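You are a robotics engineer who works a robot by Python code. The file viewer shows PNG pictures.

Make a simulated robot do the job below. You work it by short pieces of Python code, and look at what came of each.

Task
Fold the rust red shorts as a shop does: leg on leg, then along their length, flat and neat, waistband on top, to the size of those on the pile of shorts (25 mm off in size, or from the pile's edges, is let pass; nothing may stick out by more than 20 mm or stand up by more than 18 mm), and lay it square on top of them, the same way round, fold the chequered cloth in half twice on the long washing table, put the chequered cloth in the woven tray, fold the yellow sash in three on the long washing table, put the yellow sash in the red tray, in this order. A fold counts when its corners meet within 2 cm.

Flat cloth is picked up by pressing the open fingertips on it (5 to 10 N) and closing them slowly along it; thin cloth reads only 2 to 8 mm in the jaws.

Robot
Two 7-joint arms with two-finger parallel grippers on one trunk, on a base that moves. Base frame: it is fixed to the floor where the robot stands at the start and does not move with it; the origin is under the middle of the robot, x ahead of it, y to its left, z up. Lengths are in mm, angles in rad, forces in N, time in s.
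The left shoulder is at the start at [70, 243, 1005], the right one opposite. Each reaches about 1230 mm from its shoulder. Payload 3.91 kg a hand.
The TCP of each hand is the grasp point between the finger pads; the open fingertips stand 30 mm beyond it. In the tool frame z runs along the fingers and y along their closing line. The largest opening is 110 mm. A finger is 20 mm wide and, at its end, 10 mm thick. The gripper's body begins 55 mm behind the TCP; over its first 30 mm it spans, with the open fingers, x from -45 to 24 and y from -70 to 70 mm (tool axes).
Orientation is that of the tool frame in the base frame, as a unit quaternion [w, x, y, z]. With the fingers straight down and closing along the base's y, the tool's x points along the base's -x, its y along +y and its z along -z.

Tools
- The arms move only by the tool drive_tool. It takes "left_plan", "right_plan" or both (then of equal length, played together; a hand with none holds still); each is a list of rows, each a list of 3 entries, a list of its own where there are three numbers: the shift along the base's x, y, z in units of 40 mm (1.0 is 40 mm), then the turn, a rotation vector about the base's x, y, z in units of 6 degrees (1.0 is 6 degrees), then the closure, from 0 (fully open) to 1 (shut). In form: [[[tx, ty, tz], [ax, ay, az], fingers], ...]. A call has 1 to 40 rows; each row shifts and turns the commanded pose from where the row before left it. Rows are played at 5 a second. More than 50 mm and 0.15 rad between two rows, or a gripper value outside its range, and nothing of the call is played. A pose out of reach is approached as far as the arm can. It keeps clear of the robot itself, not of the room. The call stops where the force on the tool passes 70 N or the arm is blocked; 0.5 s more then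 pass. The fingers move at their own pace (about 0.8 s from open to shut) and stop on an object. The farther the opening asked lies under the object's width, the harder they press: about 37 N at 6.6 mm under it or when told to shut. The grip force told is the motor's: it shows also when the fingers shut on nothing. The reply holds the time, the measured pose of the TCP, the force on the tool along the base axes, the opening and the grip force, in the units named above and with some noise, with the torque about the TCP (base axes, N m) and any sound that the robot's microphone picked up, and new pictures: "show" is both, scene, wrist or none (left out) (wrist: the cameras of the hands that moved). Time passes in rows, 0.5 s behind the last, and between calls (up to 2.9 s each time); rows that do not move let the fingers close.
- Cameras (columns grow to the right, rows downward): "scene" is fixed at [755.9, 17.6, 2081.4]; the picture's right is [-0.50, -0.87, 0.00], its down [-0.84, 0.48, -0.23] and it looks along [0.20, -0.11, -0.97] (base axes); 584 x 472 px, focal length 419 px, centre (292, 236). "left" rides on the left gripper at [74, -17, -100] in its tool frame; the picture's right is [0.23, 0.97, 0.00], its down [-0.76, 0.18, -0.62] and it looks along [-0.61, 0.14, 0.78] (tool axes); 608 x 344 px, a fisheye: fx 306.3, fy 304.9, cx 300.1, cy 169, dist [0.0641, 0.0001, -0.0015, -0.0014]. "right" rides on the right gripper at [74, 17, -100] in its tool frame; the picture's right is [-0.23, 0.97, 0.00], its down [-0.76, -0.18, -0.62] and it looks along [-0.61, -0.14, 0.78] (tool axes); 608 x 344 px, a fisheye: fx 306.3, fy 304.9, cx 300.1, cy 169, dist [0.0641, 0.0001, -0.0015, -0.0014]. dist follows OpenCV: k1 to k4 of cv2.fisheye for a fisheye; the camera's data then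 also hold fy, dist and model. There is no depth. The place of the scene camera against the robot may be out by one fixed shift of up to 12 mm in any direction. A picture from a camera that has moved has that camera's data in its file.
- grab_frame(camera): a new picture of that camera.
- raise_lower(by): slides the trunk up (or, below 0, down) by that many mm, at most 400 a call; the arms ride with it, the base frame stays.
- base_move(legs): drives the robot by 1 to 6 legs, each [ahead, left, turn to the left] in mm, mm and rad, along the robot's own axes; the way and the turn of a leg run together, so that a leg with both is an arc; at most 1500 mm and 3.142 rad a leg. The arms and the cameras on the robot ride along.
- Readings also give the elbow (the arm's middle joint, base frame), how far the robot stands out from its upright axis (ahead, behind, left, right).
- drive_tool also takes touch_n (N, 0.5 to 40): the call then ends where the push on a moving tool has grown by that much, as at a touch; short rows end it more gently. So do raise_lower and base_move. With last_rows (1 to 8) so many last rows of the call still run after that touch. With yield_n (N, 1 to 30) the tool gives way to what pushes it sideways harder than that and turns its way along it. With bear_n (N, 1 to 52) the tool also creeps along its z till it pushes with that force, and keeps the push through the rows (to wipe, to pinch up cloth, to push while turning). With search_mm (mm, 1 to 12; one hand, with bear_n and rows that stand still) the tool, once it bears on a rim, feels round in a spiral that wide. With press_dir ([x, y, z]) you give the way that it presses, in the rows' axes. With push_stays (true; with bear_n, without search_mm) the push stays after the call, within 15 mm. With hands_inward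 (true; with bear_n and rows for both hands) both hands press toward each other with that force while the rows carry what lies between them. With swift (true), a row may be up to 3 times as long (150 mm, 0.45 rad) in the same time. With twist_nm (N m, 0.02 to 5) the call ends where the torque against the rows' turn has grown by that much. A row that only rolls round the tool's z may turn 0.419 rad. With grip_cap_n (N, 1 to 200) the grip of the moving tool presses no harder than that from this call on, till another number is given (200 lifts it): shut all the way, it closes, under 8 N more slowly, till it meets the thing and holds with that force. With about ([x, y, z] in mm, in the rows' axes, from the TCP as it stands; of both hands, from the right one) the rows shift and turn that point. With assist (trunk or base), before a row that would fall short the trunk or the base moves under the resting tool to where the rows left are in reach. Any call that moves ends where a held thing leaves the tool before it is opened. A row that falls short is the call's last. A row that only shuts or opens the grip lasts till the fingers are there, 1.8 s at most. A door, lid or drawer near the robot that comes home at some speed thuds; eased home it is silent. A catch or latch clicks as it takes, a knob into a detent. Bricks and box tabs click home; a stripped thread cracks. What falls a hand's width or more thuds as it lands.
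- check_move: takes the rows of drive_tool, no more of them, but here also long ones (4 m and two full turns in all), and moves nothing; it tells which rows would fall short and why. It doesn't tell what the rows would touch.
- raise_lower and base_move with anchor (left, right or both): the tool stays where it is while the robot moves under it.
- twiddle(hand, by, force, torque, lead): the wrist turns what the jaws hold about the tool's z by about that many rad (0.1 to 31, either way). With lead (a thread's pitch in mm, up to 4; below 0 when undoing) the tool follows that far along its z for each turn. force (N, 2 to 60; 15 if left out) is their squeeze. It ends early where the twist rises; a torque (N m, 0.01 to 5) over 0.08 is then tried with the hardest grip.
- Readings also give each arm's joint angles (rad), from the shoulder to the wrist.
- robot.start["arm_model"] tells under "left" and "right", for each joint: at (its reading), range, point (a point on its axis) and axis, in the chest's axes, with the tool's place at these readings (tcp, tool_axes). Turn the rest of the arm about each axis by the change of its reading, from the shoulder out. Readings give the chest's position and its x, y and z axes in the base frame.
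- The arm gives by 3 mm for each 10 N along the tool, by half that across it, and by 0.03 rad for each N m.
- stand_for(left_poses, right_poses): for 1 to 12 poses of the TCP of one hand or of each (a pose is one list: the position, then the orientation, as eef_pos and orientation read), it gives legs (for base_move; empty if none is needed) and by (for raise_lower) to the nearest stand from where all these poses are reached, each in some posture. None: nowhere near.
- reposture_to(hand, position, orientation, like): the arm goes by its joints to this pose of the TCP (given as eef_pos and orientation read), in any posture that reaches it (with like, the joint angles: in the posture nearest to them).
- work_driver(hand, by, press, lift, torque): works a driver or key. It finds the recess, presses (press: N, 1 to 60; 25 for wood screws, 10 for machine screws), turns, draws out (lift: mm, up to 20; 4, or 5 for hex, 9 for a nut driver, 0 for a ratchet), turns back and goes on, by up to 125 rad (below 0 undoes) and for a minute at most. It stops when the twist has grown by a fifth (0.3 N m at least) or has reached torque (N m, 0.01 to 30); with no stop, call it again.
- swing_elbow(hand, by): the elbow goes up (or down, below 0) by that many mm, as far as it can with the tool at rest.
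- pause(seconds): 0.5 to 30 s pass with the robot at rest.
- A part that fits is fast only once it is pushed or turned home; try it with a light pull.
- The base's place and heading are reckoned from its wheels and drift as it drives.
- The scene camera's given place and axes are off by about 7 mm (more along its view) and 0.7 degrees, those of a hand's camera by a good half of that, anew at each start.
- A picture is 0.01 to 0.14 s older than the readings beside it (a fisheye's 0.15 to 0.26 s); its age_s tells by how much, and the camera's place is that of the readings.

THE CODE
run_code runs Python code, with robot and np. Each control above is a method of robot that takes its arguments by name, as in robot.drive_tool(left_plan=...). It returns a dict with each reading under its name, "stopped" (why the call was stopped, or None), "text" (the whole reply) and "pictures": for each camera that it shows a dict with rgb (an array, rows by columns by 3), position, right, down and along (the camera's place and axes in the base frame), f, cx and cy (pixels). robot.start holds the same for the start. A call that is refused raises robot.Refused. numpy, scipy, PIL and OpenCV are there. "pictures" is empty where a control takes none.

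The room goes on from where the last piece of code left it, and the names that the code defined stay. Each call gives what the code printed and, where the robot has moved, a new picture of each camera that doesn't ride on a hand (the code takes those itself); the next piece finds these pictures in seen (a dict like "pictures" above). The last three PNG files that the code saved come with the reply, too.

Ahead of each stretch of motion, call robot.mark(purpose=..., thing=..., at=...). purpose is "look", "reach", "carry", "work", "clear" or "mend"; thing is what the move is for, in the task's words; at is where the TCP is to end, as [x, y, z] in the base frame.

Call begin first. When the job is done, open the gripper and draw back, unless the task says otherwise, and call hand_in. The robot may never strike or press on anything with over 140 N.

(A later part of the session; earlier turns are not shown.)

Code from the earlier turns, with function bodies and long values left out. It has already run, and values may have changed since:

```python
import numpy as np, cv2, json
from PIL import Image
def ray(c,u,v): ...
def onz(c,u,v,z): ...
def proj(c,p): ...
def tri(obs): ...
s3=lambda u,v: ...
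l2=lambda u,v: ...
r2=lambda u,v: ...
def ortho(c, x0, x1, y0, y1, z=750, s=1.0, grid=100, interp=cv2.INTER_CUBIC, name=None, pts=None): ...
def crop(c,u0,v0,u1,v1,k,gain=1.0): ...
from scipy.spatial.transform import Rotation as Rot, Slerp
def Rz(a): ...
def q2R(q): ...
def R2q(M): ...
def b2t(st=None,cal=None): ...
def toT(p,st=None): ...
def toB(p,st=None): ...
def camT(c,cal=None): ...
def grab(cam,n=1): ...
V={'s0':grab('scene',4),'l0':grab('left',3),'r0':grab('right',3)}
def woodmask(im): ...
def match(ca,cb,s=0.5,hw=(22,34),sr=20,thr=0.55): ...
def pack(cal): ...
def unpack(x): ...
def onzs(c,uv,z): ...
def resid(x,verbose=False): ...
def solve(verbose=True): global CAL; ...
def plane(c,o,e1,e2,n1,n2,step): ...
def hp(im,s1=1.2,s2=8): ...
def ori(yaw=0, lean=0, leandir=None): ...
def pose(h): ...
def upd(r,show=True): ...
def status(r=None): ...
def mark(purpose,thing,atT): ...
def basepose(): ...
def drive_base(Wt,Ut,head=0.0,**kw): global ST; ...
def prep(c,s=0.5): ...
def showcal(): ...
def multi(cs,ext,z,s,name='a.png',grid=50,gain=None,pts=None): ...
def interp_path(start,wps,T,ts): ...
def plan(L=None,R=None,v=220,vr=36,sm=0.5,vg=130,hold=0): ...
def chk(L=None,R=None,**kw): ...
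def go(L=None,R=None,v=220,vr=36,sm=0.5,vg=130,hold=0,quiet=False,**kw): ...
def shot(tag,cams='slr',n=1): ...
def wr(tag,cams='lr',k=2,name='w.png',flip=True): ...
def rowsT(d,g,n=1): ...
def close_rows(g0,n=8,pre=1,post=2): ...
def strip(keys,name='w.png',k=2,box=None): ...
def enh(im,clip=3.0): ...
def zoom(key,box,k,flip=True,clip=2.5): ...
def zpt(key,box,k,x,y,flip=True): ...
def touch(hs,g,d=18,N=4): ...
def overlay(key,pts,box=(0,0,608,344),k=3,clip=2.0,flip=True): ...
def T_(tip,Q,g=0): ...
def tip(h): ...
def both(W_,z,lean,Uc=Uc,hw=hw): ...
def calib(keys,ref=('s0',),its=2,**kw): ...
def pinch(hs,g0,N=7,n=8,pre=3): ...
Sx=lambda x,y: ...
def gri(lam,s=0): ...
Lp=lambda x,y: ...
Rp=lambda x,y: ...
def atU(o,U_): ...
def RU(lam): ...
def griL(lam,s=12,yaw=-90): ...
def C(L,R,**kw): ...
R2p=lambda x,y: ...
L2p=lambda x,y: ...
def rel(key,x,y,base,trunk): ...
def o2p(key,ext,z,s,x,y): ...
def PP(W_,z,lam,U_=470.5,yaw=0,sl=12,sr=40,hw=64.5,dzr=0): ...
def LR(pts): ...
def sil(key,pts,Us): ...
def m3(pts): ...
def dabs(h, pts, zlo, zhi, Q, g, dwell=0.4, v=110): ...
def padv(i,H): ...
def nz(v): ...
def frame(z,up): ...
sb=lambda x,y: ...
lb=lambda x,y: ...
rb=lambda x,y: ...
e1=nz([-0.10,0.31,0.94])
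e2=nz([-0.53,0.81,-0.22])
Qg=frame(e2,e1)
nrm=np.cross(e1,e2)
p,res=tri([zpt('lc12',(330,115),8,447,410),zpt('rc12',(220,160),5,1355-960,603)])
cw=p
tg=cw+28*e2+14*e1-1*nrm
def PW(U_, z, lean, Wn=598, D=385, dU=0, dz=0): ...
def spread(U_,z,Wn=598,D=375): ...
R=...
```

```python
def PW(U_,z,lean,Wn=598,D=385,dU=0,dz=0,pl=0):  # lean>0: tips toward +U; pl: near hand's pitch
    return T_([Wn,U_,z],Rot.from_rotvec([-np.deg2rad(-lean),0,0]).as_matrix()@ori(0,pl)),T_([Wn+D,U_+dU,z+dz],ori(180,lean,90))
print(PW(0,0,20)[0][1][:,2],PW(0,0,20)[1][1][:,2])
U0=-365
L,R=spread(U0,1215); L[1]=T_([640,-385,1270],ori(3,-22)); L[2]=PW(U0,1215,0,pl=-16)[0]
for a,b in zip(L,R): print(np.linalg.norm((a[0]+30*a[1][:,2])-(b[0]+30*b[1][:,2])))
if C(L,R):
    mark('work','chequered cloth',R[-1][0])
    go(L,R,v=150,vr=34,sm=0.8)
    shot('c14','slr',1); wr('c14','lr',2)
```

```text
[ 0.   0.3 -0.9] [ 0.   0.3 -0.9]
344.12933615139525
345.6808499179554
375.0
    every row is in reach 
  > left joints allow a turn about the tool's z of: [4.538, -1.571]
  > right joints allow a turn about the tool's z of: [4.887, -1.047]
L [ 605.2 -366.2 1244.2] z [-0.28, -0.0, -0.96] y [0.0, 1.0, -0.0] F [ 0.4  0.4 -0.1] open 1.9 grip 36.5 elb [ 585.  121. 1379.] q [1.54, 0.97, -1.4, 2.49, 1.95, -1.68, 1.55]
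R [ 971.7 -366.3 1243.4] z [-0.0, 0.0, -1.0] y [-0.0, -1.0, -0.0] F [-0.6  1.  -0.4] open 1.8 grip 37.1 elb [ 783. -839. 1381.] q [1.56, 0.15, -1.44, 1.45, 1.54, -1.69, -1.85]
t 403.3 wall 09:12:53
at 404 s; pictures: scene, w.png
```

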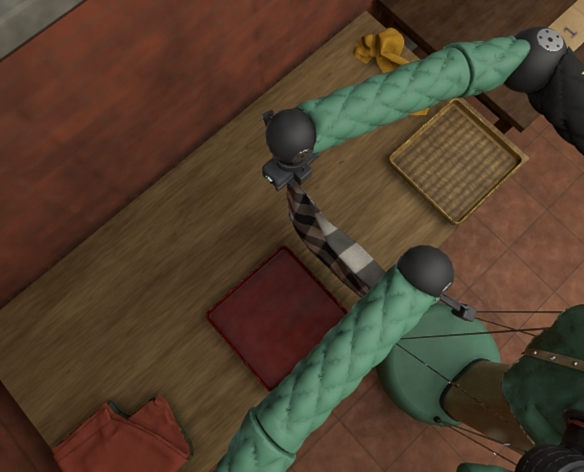

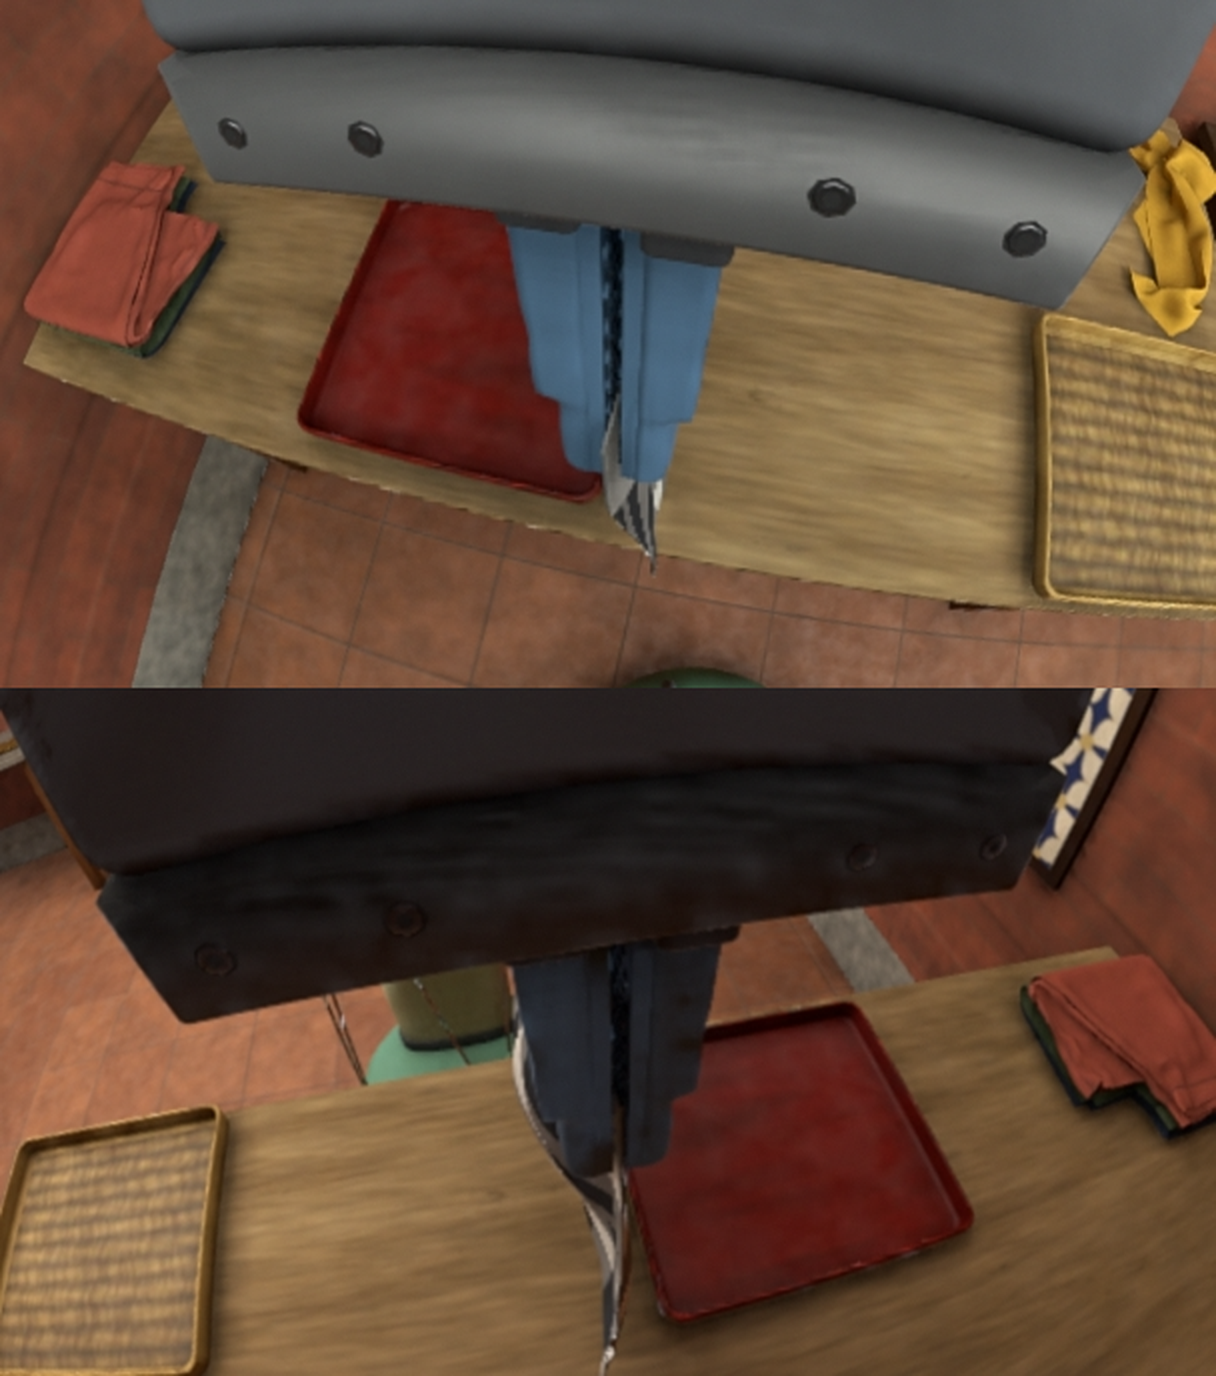

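```python
shot('c15','slr',2)
try: calib(['lc15','rc15'],ref=('s0',))
except Exception as e: print(e)
Image.fromarray(np.hstack([padv(zoom('sc15',(270,165,410,315),7,False,2),1050),padv(zoom('lc15',(280,190,350,300),6),1050),padv(zoom('rc15',(240,150,330,344),5),1050)])).save('w.png')
print(tip('left'),tip('right'))
```

```text
'numpy.ndarray' object is not callable
[ 596.9 -366.3 1215.4] [ 971.6 -366.2 1213.4]
at 404 s; pictures: w.png
```

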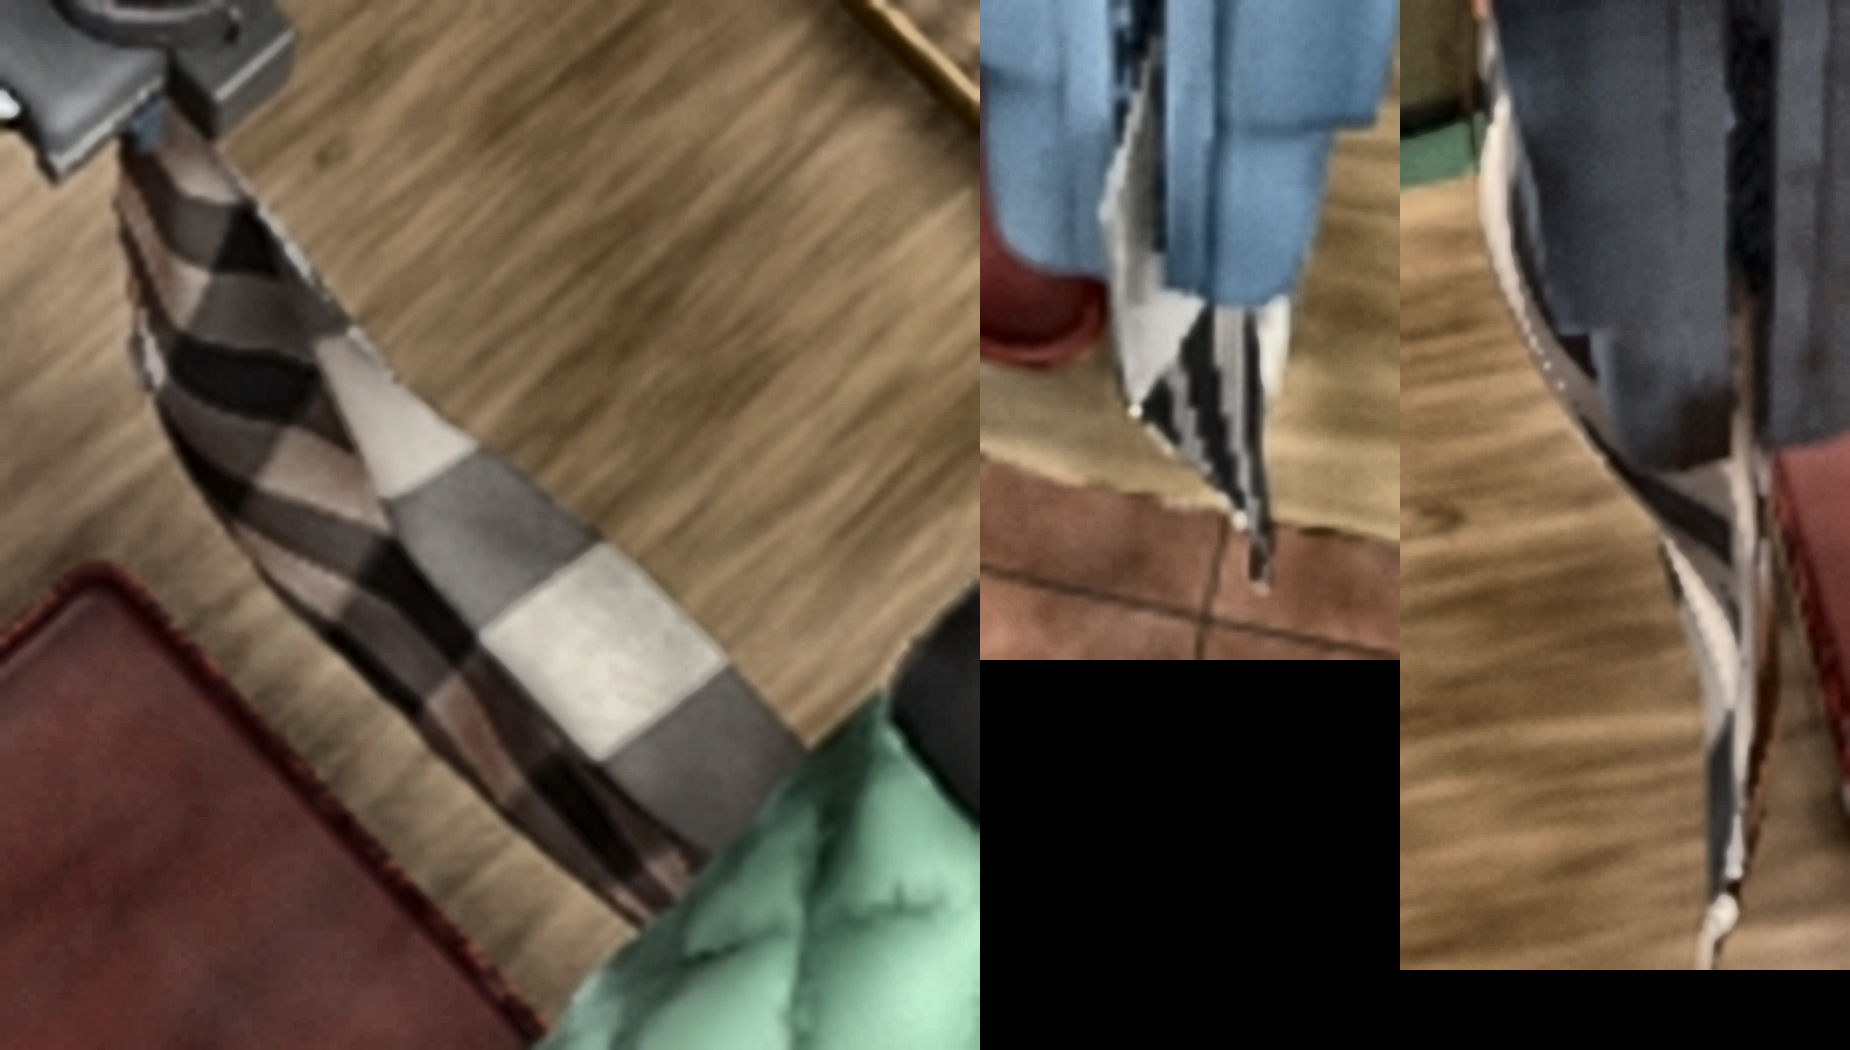

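```python
import linecache,ast,types
lost={}
for i in range(1,100):
    ls=linecache.getlines(f'code{i}')
    if not ls: continue
    try: tr=ast.parse(''.join(ls))
    except: continue
    for n in tr.body:
        if isinstance(n,ast.FunctionDef): lost[n.name]=(i,''.join(ls[n.lineno-1:n.end_lineno]))
bad=[k for k in lost if not callable(globals().get(k))]
print(bad)
for k in bad: print(k,lost[k][0],lost[k][1][:400])
```

```text
['rays']
rays 7 def rays(c,uv):
    uv=np.asarray(uv,float).reshape(-1,2)
    if c.get('model')=='fisheye':
        x=(uv[:,0]-c['cx'])/c['f']; y=(uv[:,1]-c['cy'])/c['fy']
        td=np.hypot(x,y);k=c['dist'];t=td.copy()
        for i in range(15): t=td/(1+k[0]*t**2+k[1]*t**4+k[2]*t**6+k[3]*t**8)
        s=np.sin(t)/np.maximum(td,1e-9); L_=np.stack([x*s,y*s,np.cos(t)],1)
    else:
        L_=np.stack([(uv[:,0]-c[
at 404 s; pictures: none, as the robot has not moved
```

```python
exec(lost['rays'][1])
try: calib(['lc15','rc15'],ref=('s0',))
except Exception as e:
    import traceback; traceback.print_exc()
print(tip('left'),tip('right'))
lb=lambda x,y:zpt('lc15',(280,190),6,x-980,y)
rb=lambda x,y:zpt('rc15',(240,150),5,x-1400,y)
sb=lambda x,y:zpt('sc15',(270,165),7,x,y,False)
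print('far bottom',tri([rb(1705,968),sb(150,385)]),tri([rb(1720,915),sb(140,330)]))
c=lb(1262,590)
for z in (800,820,840): print(onz(*c,z))
for s_ in [(355,330),(480,445),(605,545),(730,665)]: print(onz(*sb(*s_),1210))
```

```text
lc15 s0 38 [0.2 0.8] [0.2 0.7]
rc15 s0 49 [-0.2 -0.9] [0.1 1.1]
stand [-2.0464, 7.1864, -0.0065] z 779.0
[ 598.6 -361.9 1215.4] [ 973.3 -361.9 1213.4]
far bottom (array([ 978.5, -373.6,  828.7]), [np.float64(1.8), np.float64(1.8)]) (array([ 978.8, -367.6,  929.9]), [np.float64(1.5), np.float64(1.5)])
[ 584.  -373.9  800. ]
[ 583.4 -374.   820. ]
[ 582.7 -374.1  840. ]
[ 875.6 -361.5 1210. ]
[ 823.2 -364.7 1210. ]
[ 775.  -371.1 1210. ]
[ 723.1 -373.1 1210. ]
at 404 s; pictures: none, as the robot has not moved
```

```python
ZT=779.3
pts=[PW(-364,1175,0,D=388,pl=-13),PW(-400,1155,3,D=390,pl=-10),PW(-474,1128,6,D=390,pl=-4),PW(-587,1079,10,D=390),PW(-690,1020,13,D=390)]
L,R=LR(pts)
if C(L,R):
    mark('work','chequered cloth',R[-1][0])
    go(L,R,v=[90,110,130,130,120],sm=0.6)
    shot('c16','slr',2); wr('c16','lr',2)
    multi([V['sc16'],V['lc16'],V['rc16']],(540,1060,-760,-300),781,1.4)
```

```text
every row is in reach 
  > left joints allow a turn about the tool's z of: [4.887, -1.047]
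  > right joints allow a turn about the tool's z of: [5.236, -0.698]
L [ 598.1 -698.7 1049.8] z [-0.0, 0.22, -0.97] y [-0.0, 0.97, 0.22] F [0.2 0.1 0.2] open 1.9 grip 36.7 elb [ 779. -276. 1271.] q [1.37, 0.11, -1.72, 2.13, 1.41, -1.74, 2.05]
R [ 987.5 -696.6 1049.5] z [0.01, 0.23, -0.97] y [-0.0, -0.97, -0.23] F [ 0.2 -0.4 -0.2] open 1.8 grip 37.0 elb [  655. -1119.  1265.] q [1.28, 0.73, -1.42, 1.7, 1.47, -1.36, -2.21]
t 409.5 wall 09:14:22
at 410 s; pictures: scene, w.png, a.png
```

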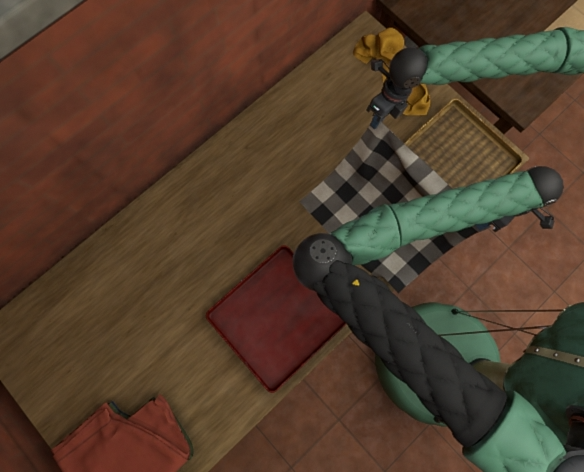

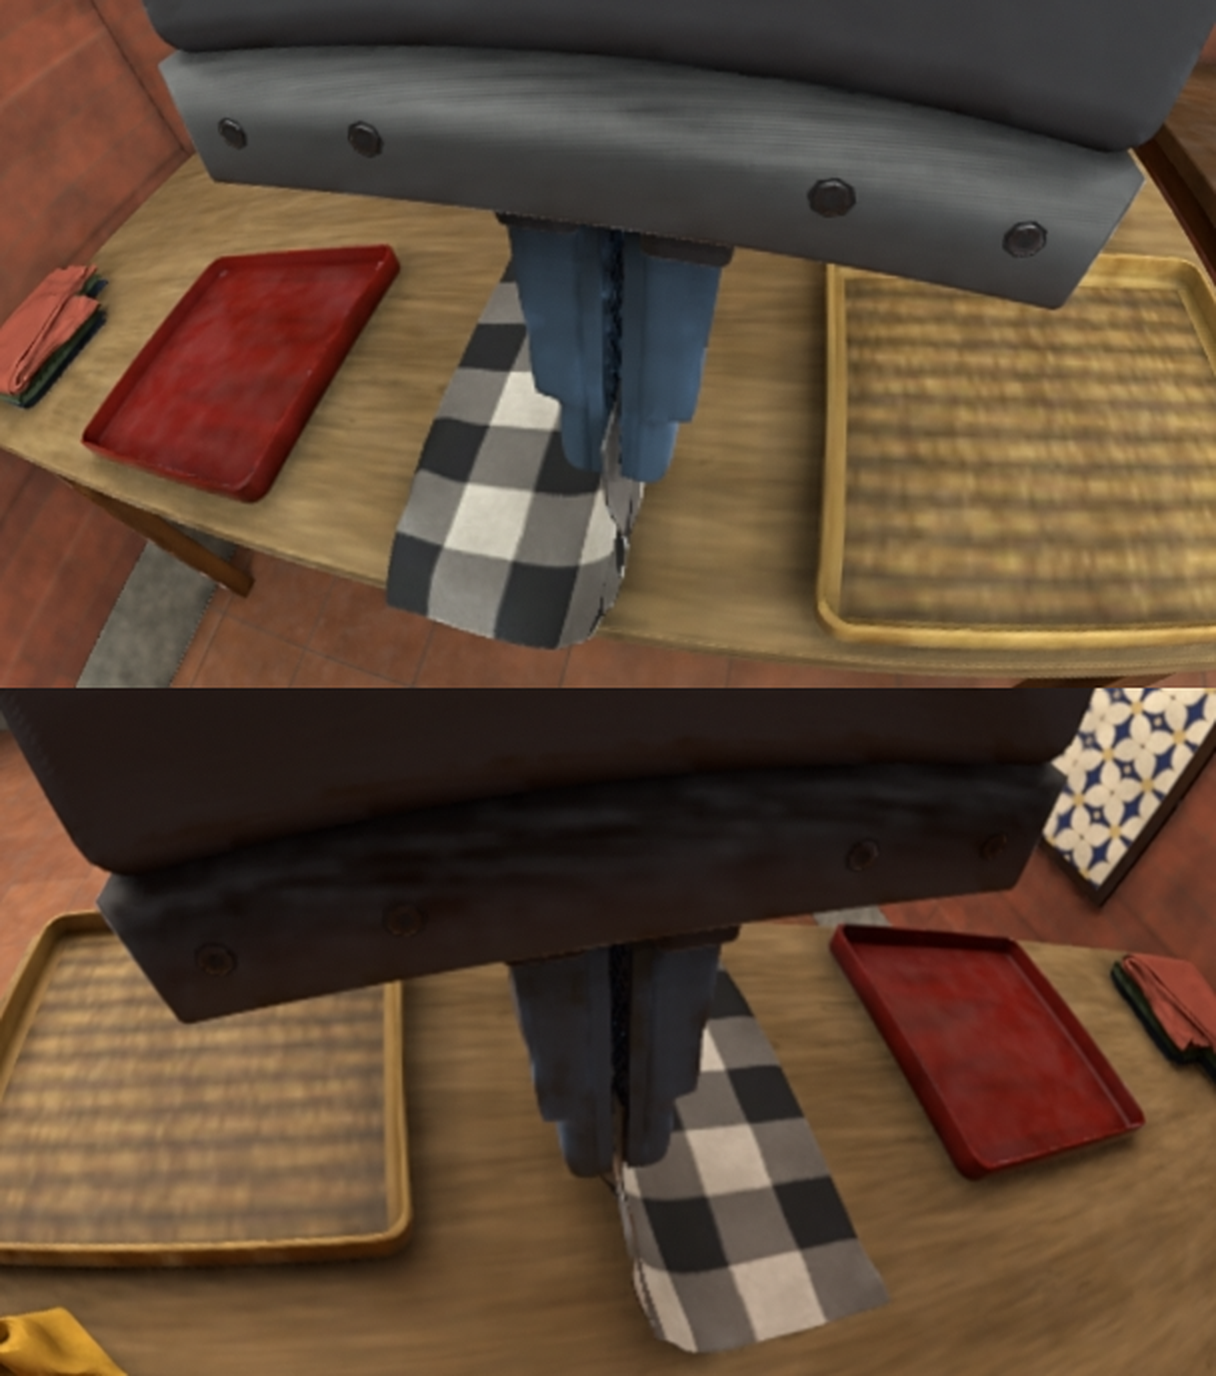

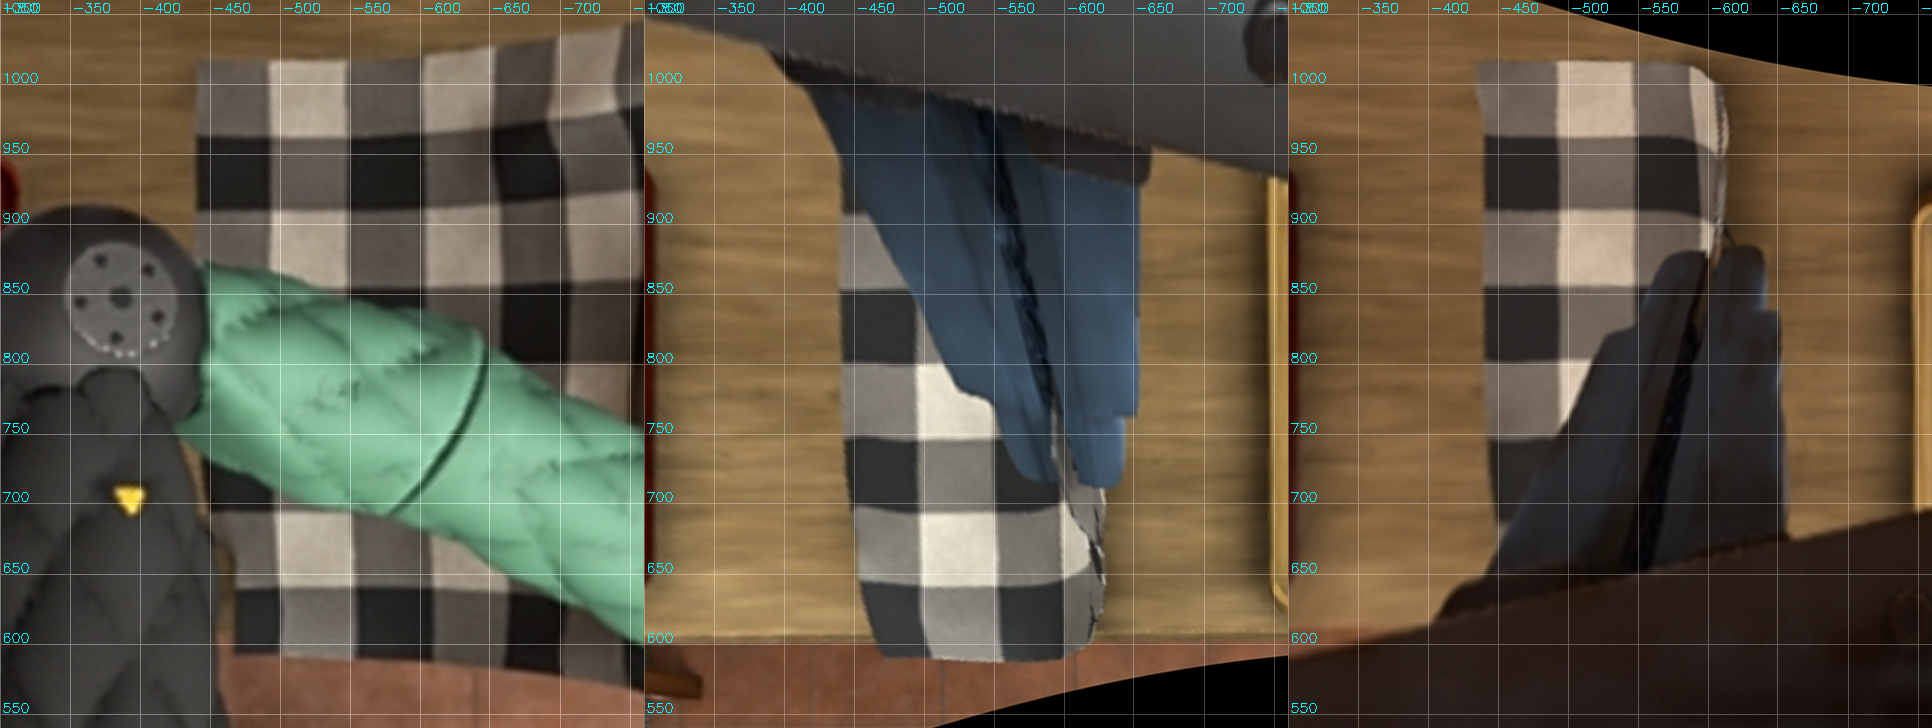

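```python
shot('c17','slr',4)
Image.fromarray(np.hstack([padv(zoom('lc17',(170,200,330,335),7,True,3),950),padv(zoom('sc17',(360,245,430,305),12,False,3),950)])).save('w.png')
lb=lambda x,y:zpt('lc17',(170,200),7,x,y)
```

```text
at 410 s; pictures: w.png
```

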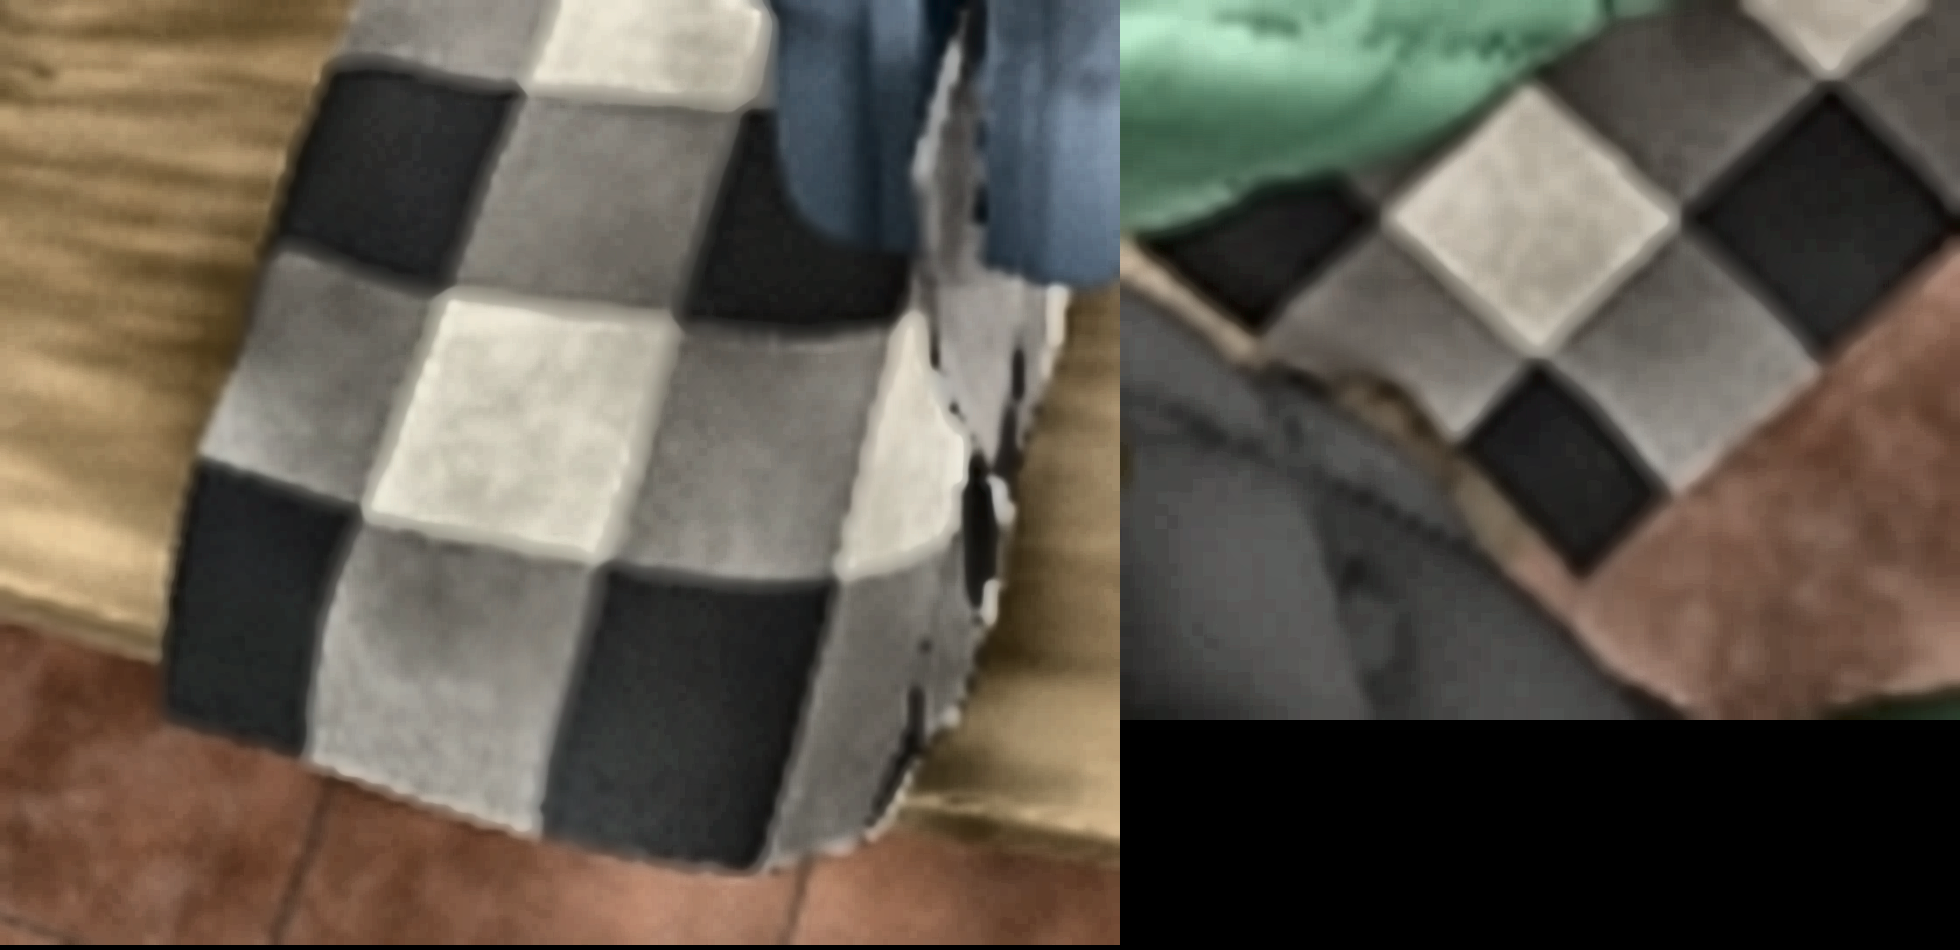

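```python
sb=lambda x,y:zpt('sc17',(360,245),12,x-1120,y,False)
for n,l_,s_ in [('inner',(362,520),(1540,355)),('near1',(305,760),(1670,497)),('corner',(160,715),(1585,580)),('hem1',(197,457),(1455,445)),('hem2',(275,245),(1255,335)),('in2',(445,293),(1380,217)),('in3',(605,567),(1682,217)),('in4',(680,320),(1535,78)),('near2',(538,835),(1825,365))]:
    print(n,tri([lb(*l_),sb(*s_)]))
```

```text
inner (array([ 639.9, -500. ,  783. ]), [np.float64(0.8), np.float64(0.8)])
near1 (array([ 591.1, -501.3,  773.8]), [np.float64(0.0), np.float64(0.0)])
corner (array([ 591.3, -468.4,  778.2]), [np.float64(0.2), np.float64(0.2)])
hem1 (array([ 640.5, -464.5,  795. ]), [np.float64(0.5), np.float64(0.5)])
hem2 (array([ 695.8, -450.2,  782. ]), [np.float64(1.7), np.float64(1.7)])
in2 (array([ 693.8, -496. ,  779.4]), [np.float64(0.4), np.float64(0.4)])
in3 (array([ 640.4, -553.9,  781.6]), [np.float64(0.5), np.float64(0.5)])
in4 (array([ 693.2, -552.1,  782.2]), [np.float64(0.4), np.float64(0.4)])
near2 (array([ 588. , -555.3,  776.4]), [np.float64(0.0), np.float64(0.0)])
at 410 s; pictures: none, as the robot has not moved
```

```python
pts=[PW(-700,1068,10,D=392)]
L,R=LR(pts)
mark('mend','chequered cloth',R[-1][0])
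go(L,R,v=160,sm=0.3)
shot('c18','slr',2); wr('c18','l',2)
multi([V['sc18'],V['lc18'],V['rc18']],(540,1060,-760,-300),781,1.4)
```

```text
> left joints allow a turn about the tool's z of: [4.887, -1.047]
  > right joints allow a turn about the tool's z of: [5.236, -0.698]
L [ 599.8 -705.2 1096.8] z [0.0, 0.18, -0.98] y [0.0, 0.98, 0.18] F [1.2 0.  0. ] open 1.9 grip 37.0 elb [ 781. -275. 1288.] q [1.41, 0.12, -1.64, 2.15, 1.45, -1.74, 2.06]
R [ 991.1 -705.3 1096.8] z [-0.01, 0.18, -0.98] y [-0.0, -0.98, -0.18] F [-0.9 -1.3  0.1] open 1.8 grip 37.0 elb [  659. -1120.  1291.] q [1.34, 0.74, -1.42, 1.71, 1.5, -1.45, -2.19]
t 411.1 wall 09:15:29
at 412 s; pictures: scene, w.png, a.png
```

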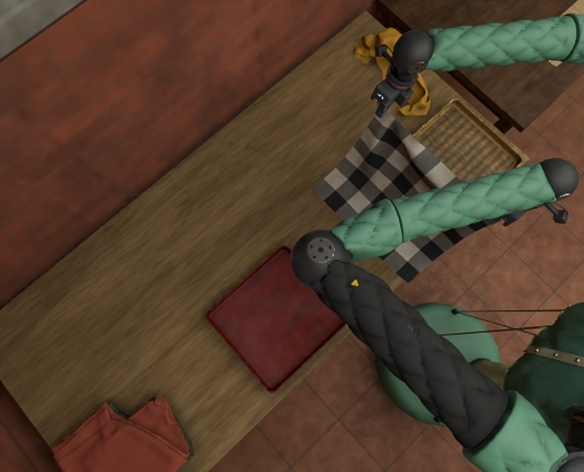

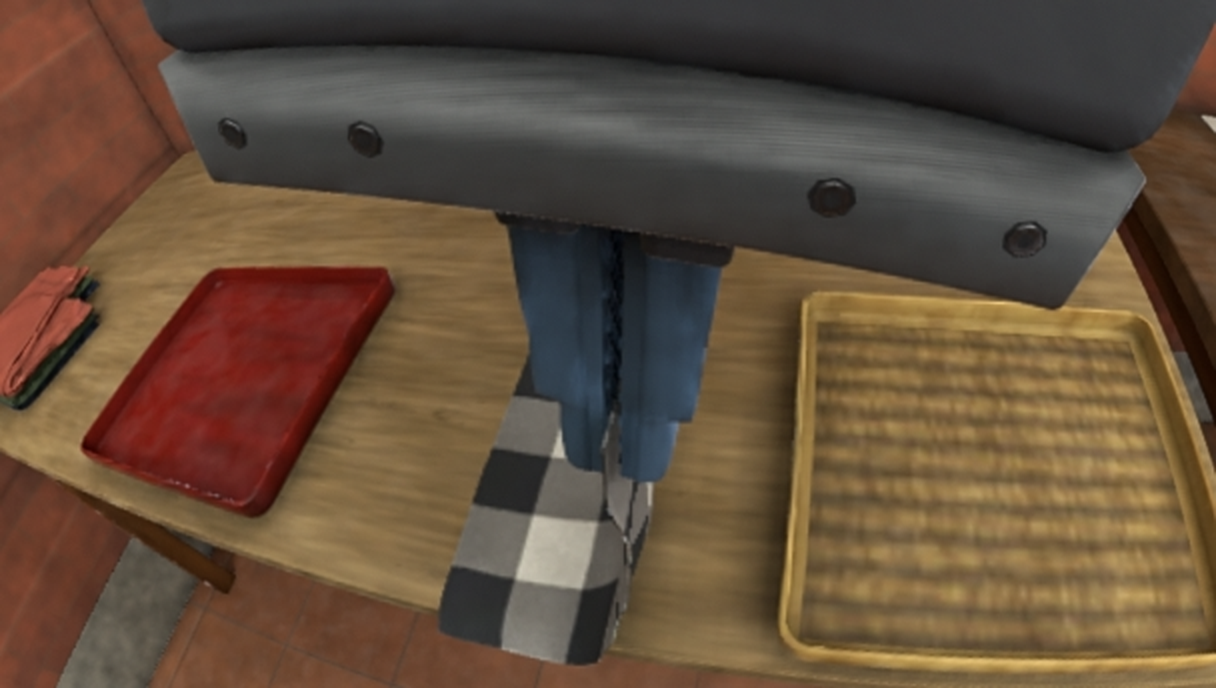

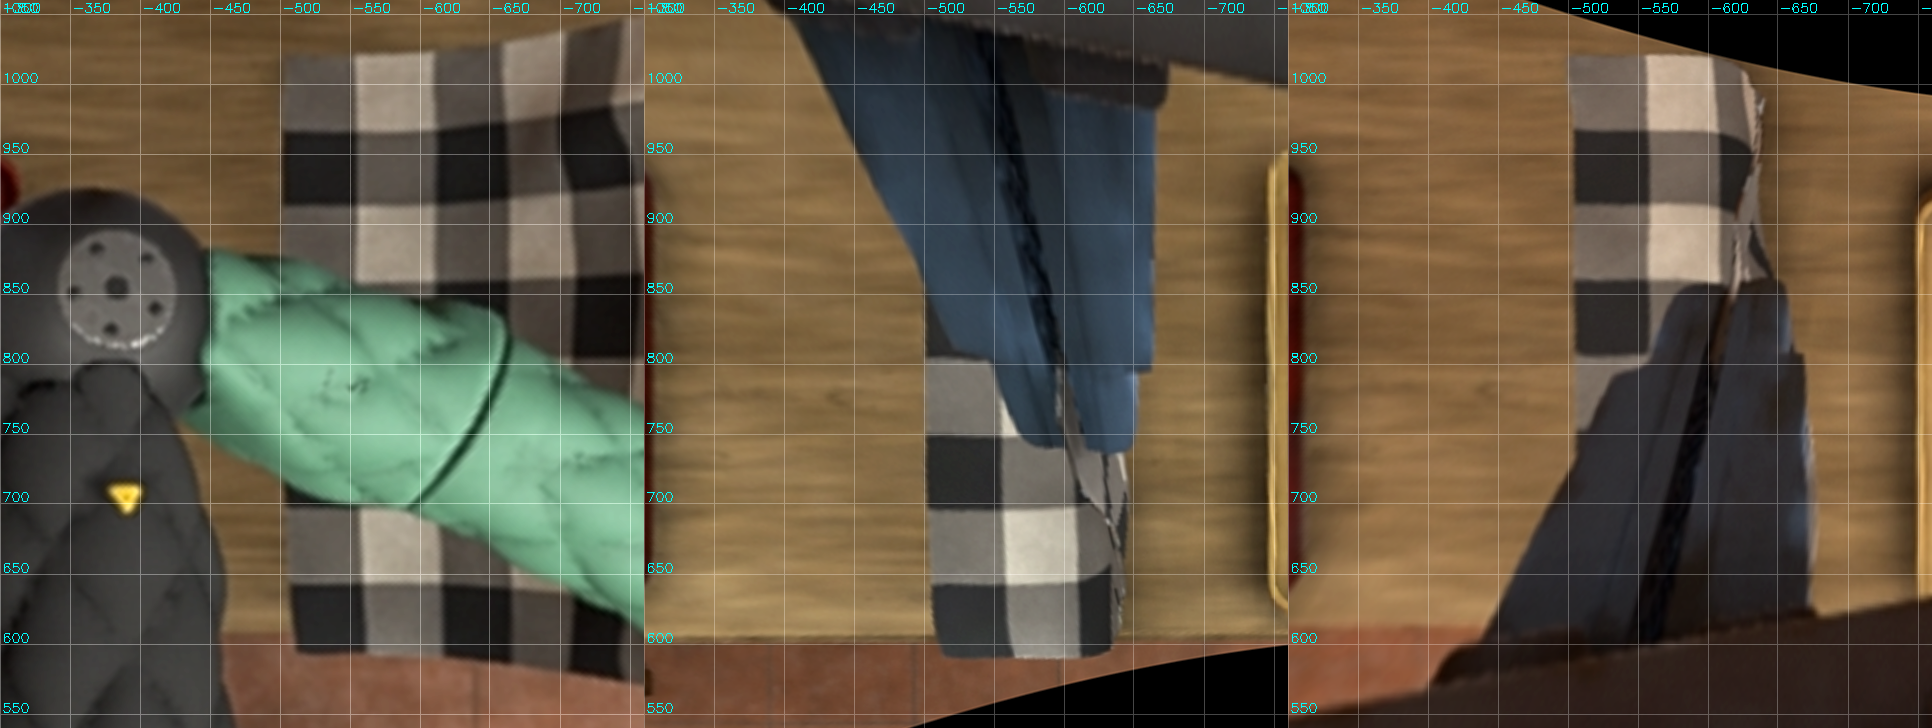

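```python
k=dict(Wn=607,D=394)
pts=[PW(-708,1030,6,Wn=603,D=393),PW(-705,985,0,**k),PW(-665,955,-12,**k),PW(-605,910,-26,**k),PW(-560,855,-36,**k),PW(-536,815,-42,**k)]
L,R=LR(pts)
if C(L,R):
    mark('work','chequered cloth',R[-1][0])
    go(L,R,v=[110,110,120,120,110,80],sm=0.5)
    shot('c19','slr',2); wr('c19','lr',2)
    multi([V['sc19'],V['lc19'],V['rc19']],(540,1060,-760,-300),783,1.4)
```

```text
every row is in reach 
  > left joints allow a turn about the tool's z of: [5.934, -2.618]
  > right joints allow a turn about the tool's z of: [5.236, -1.047]
L [ 606.  -514.5  837.6] z [0.0, -0.67, -0.74] y [-0.0, 0.74, -0.67] F [-0.5  0.   0.5] open 1.9 grip 36.5 elb [ 552.   82. 1144.] q [0.93, 0.85, -1.81, 2.21, 0.8, -0.56, 1.52]
R [1002.2 -515.3  839.2] z [0.01, -0.67, -0.74] y [-0.0, -0.74, 0.67] F [ 0.4 -0.7  0. ] open 1.8 grip 37.4 elb [ 756. -779. 1199.] q [1.25, 0.05, -1.87, 1.09, 1.09, -1.81, -2.0]
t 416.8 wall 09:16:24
at 417 s; pictures: scene, w.png, a.png
```

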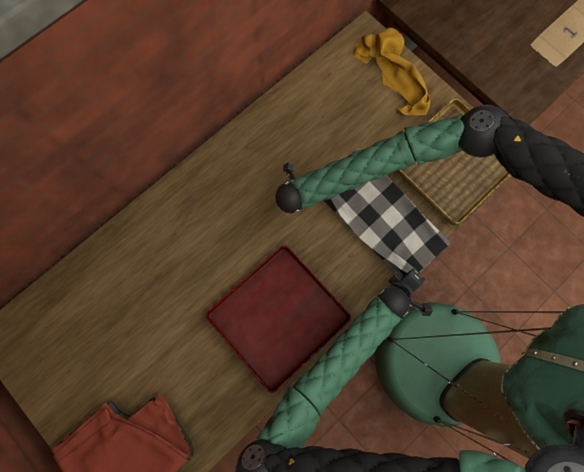

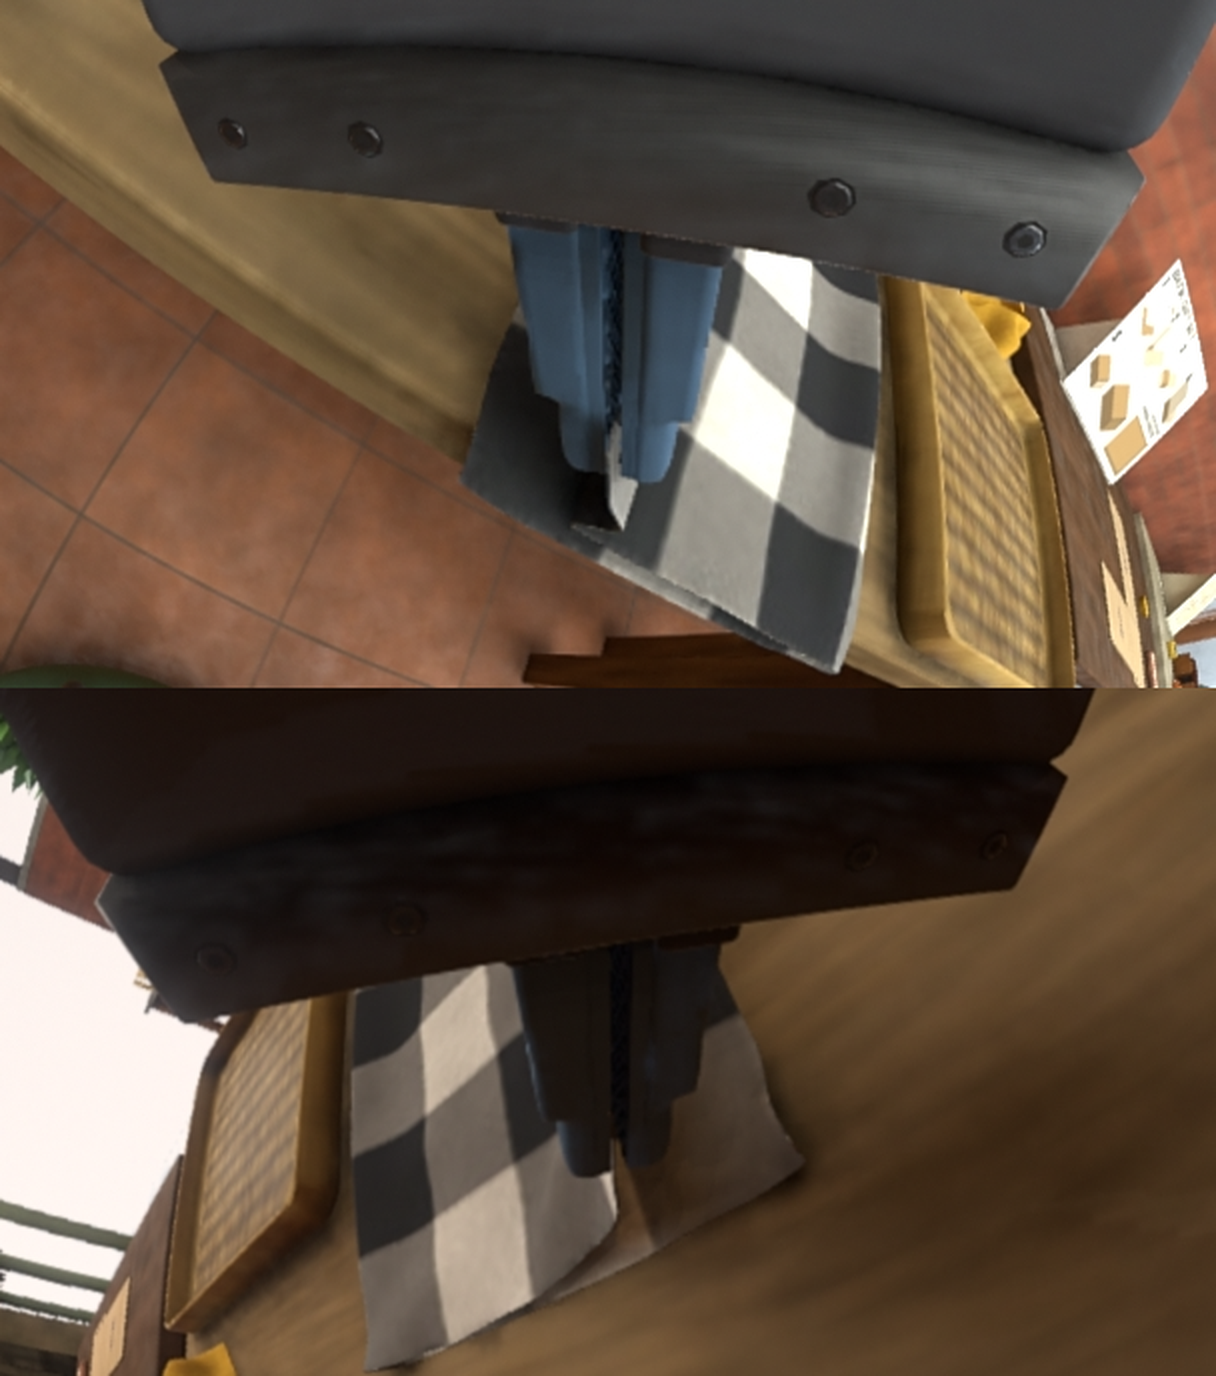

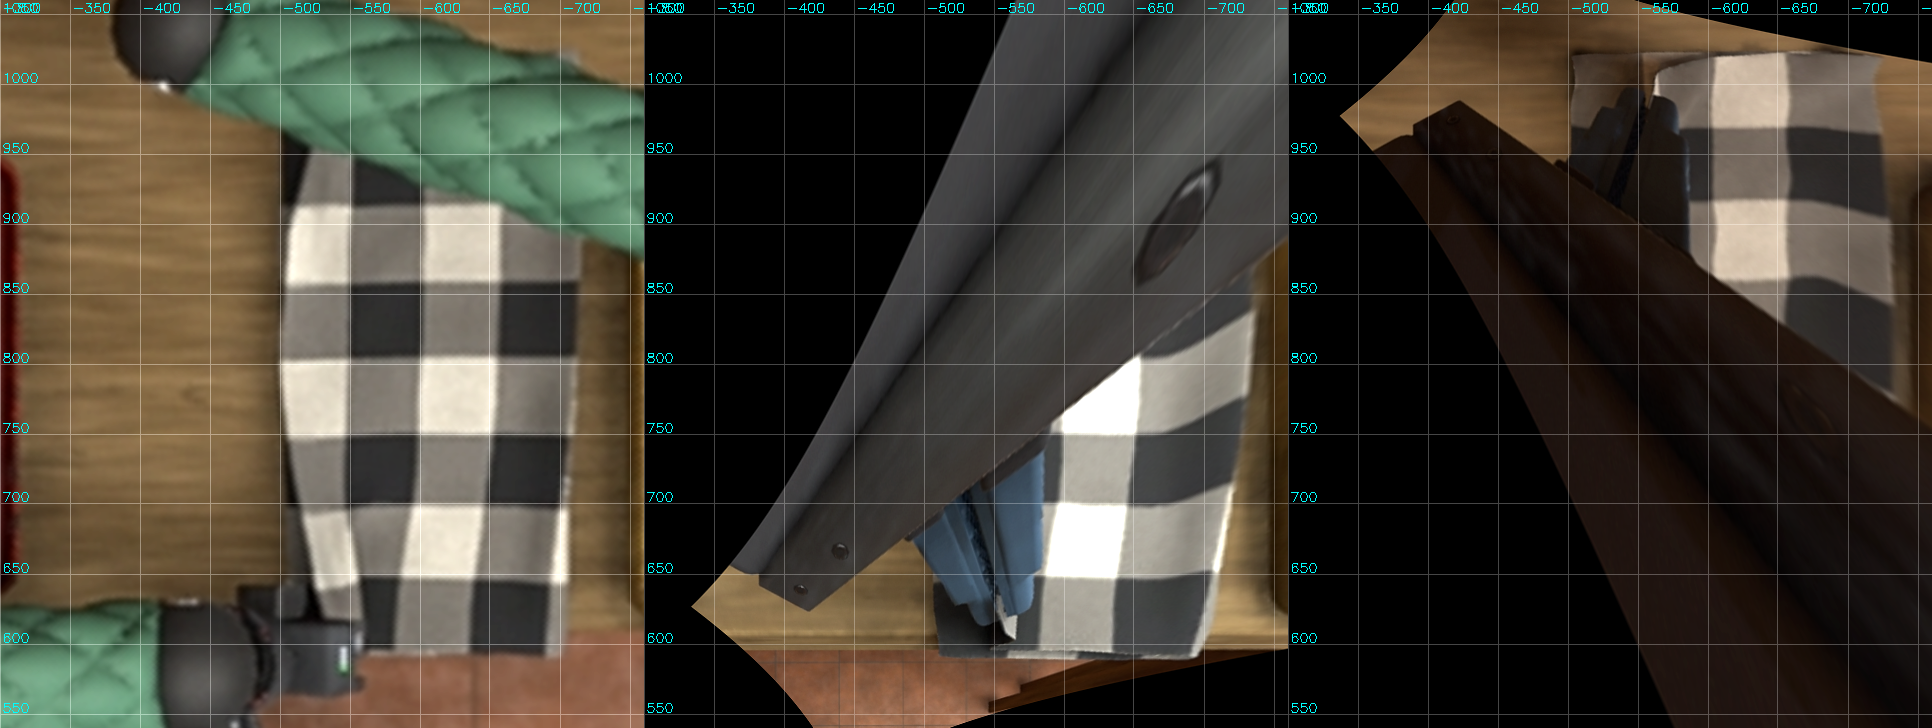

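```python
def sideW(key,W_,ext=(-740,-470,765,860),s=6,clip=3):
    c=camT(V[key]); Ug=ext[1]-(np.arange(int((ext[1]-ext[0])*s))+.5)/s; Zg=ext[3]-(np.arange(int((ext[3]-ext[2])*s))+.5)/s
    Z,Um=np.meshgrid(Zg,Ug,indexing='ij'); uv=proj(c,np.stack([np.full_like(Um,W_),Um,Z],-1)).astype(np.float32)
    im=enh(cv2.remap(c['rgb'],uv[...,0],uv[...,1],cv2.INTER_CUBIC),clip).copy()
    for z in range(int(np.ceil(ext[2]/10)*10),ext[3],10):
        r=int((ext[3]-z)*s); cv2.putText(im,str(z),(2,r+4),0,.45,(0,255,255),1)
        for u in range(ext[0],ext[1],20): cv2.circle(im,(int((ext[1]-u)*s),r),1,(255,255,255),-1)
    for u in range(ext[0],ext[1],20): cv2.putText(im,str(u),(int((ext[1]-u)*s)-15,12),0,.45,(0,255,255),1)
    return im
shot('c20','lr',4)
Image.fromarray(np.vstack([sideW('lc20',593),sideW('rc20',1019)])).save('w.png')
print(tip('left'),tip('right'))
```

```text
[ 606.  -534.7  815.3] [1002.5 -535.4  816.9]
at 417 s; pictures: w.png
```

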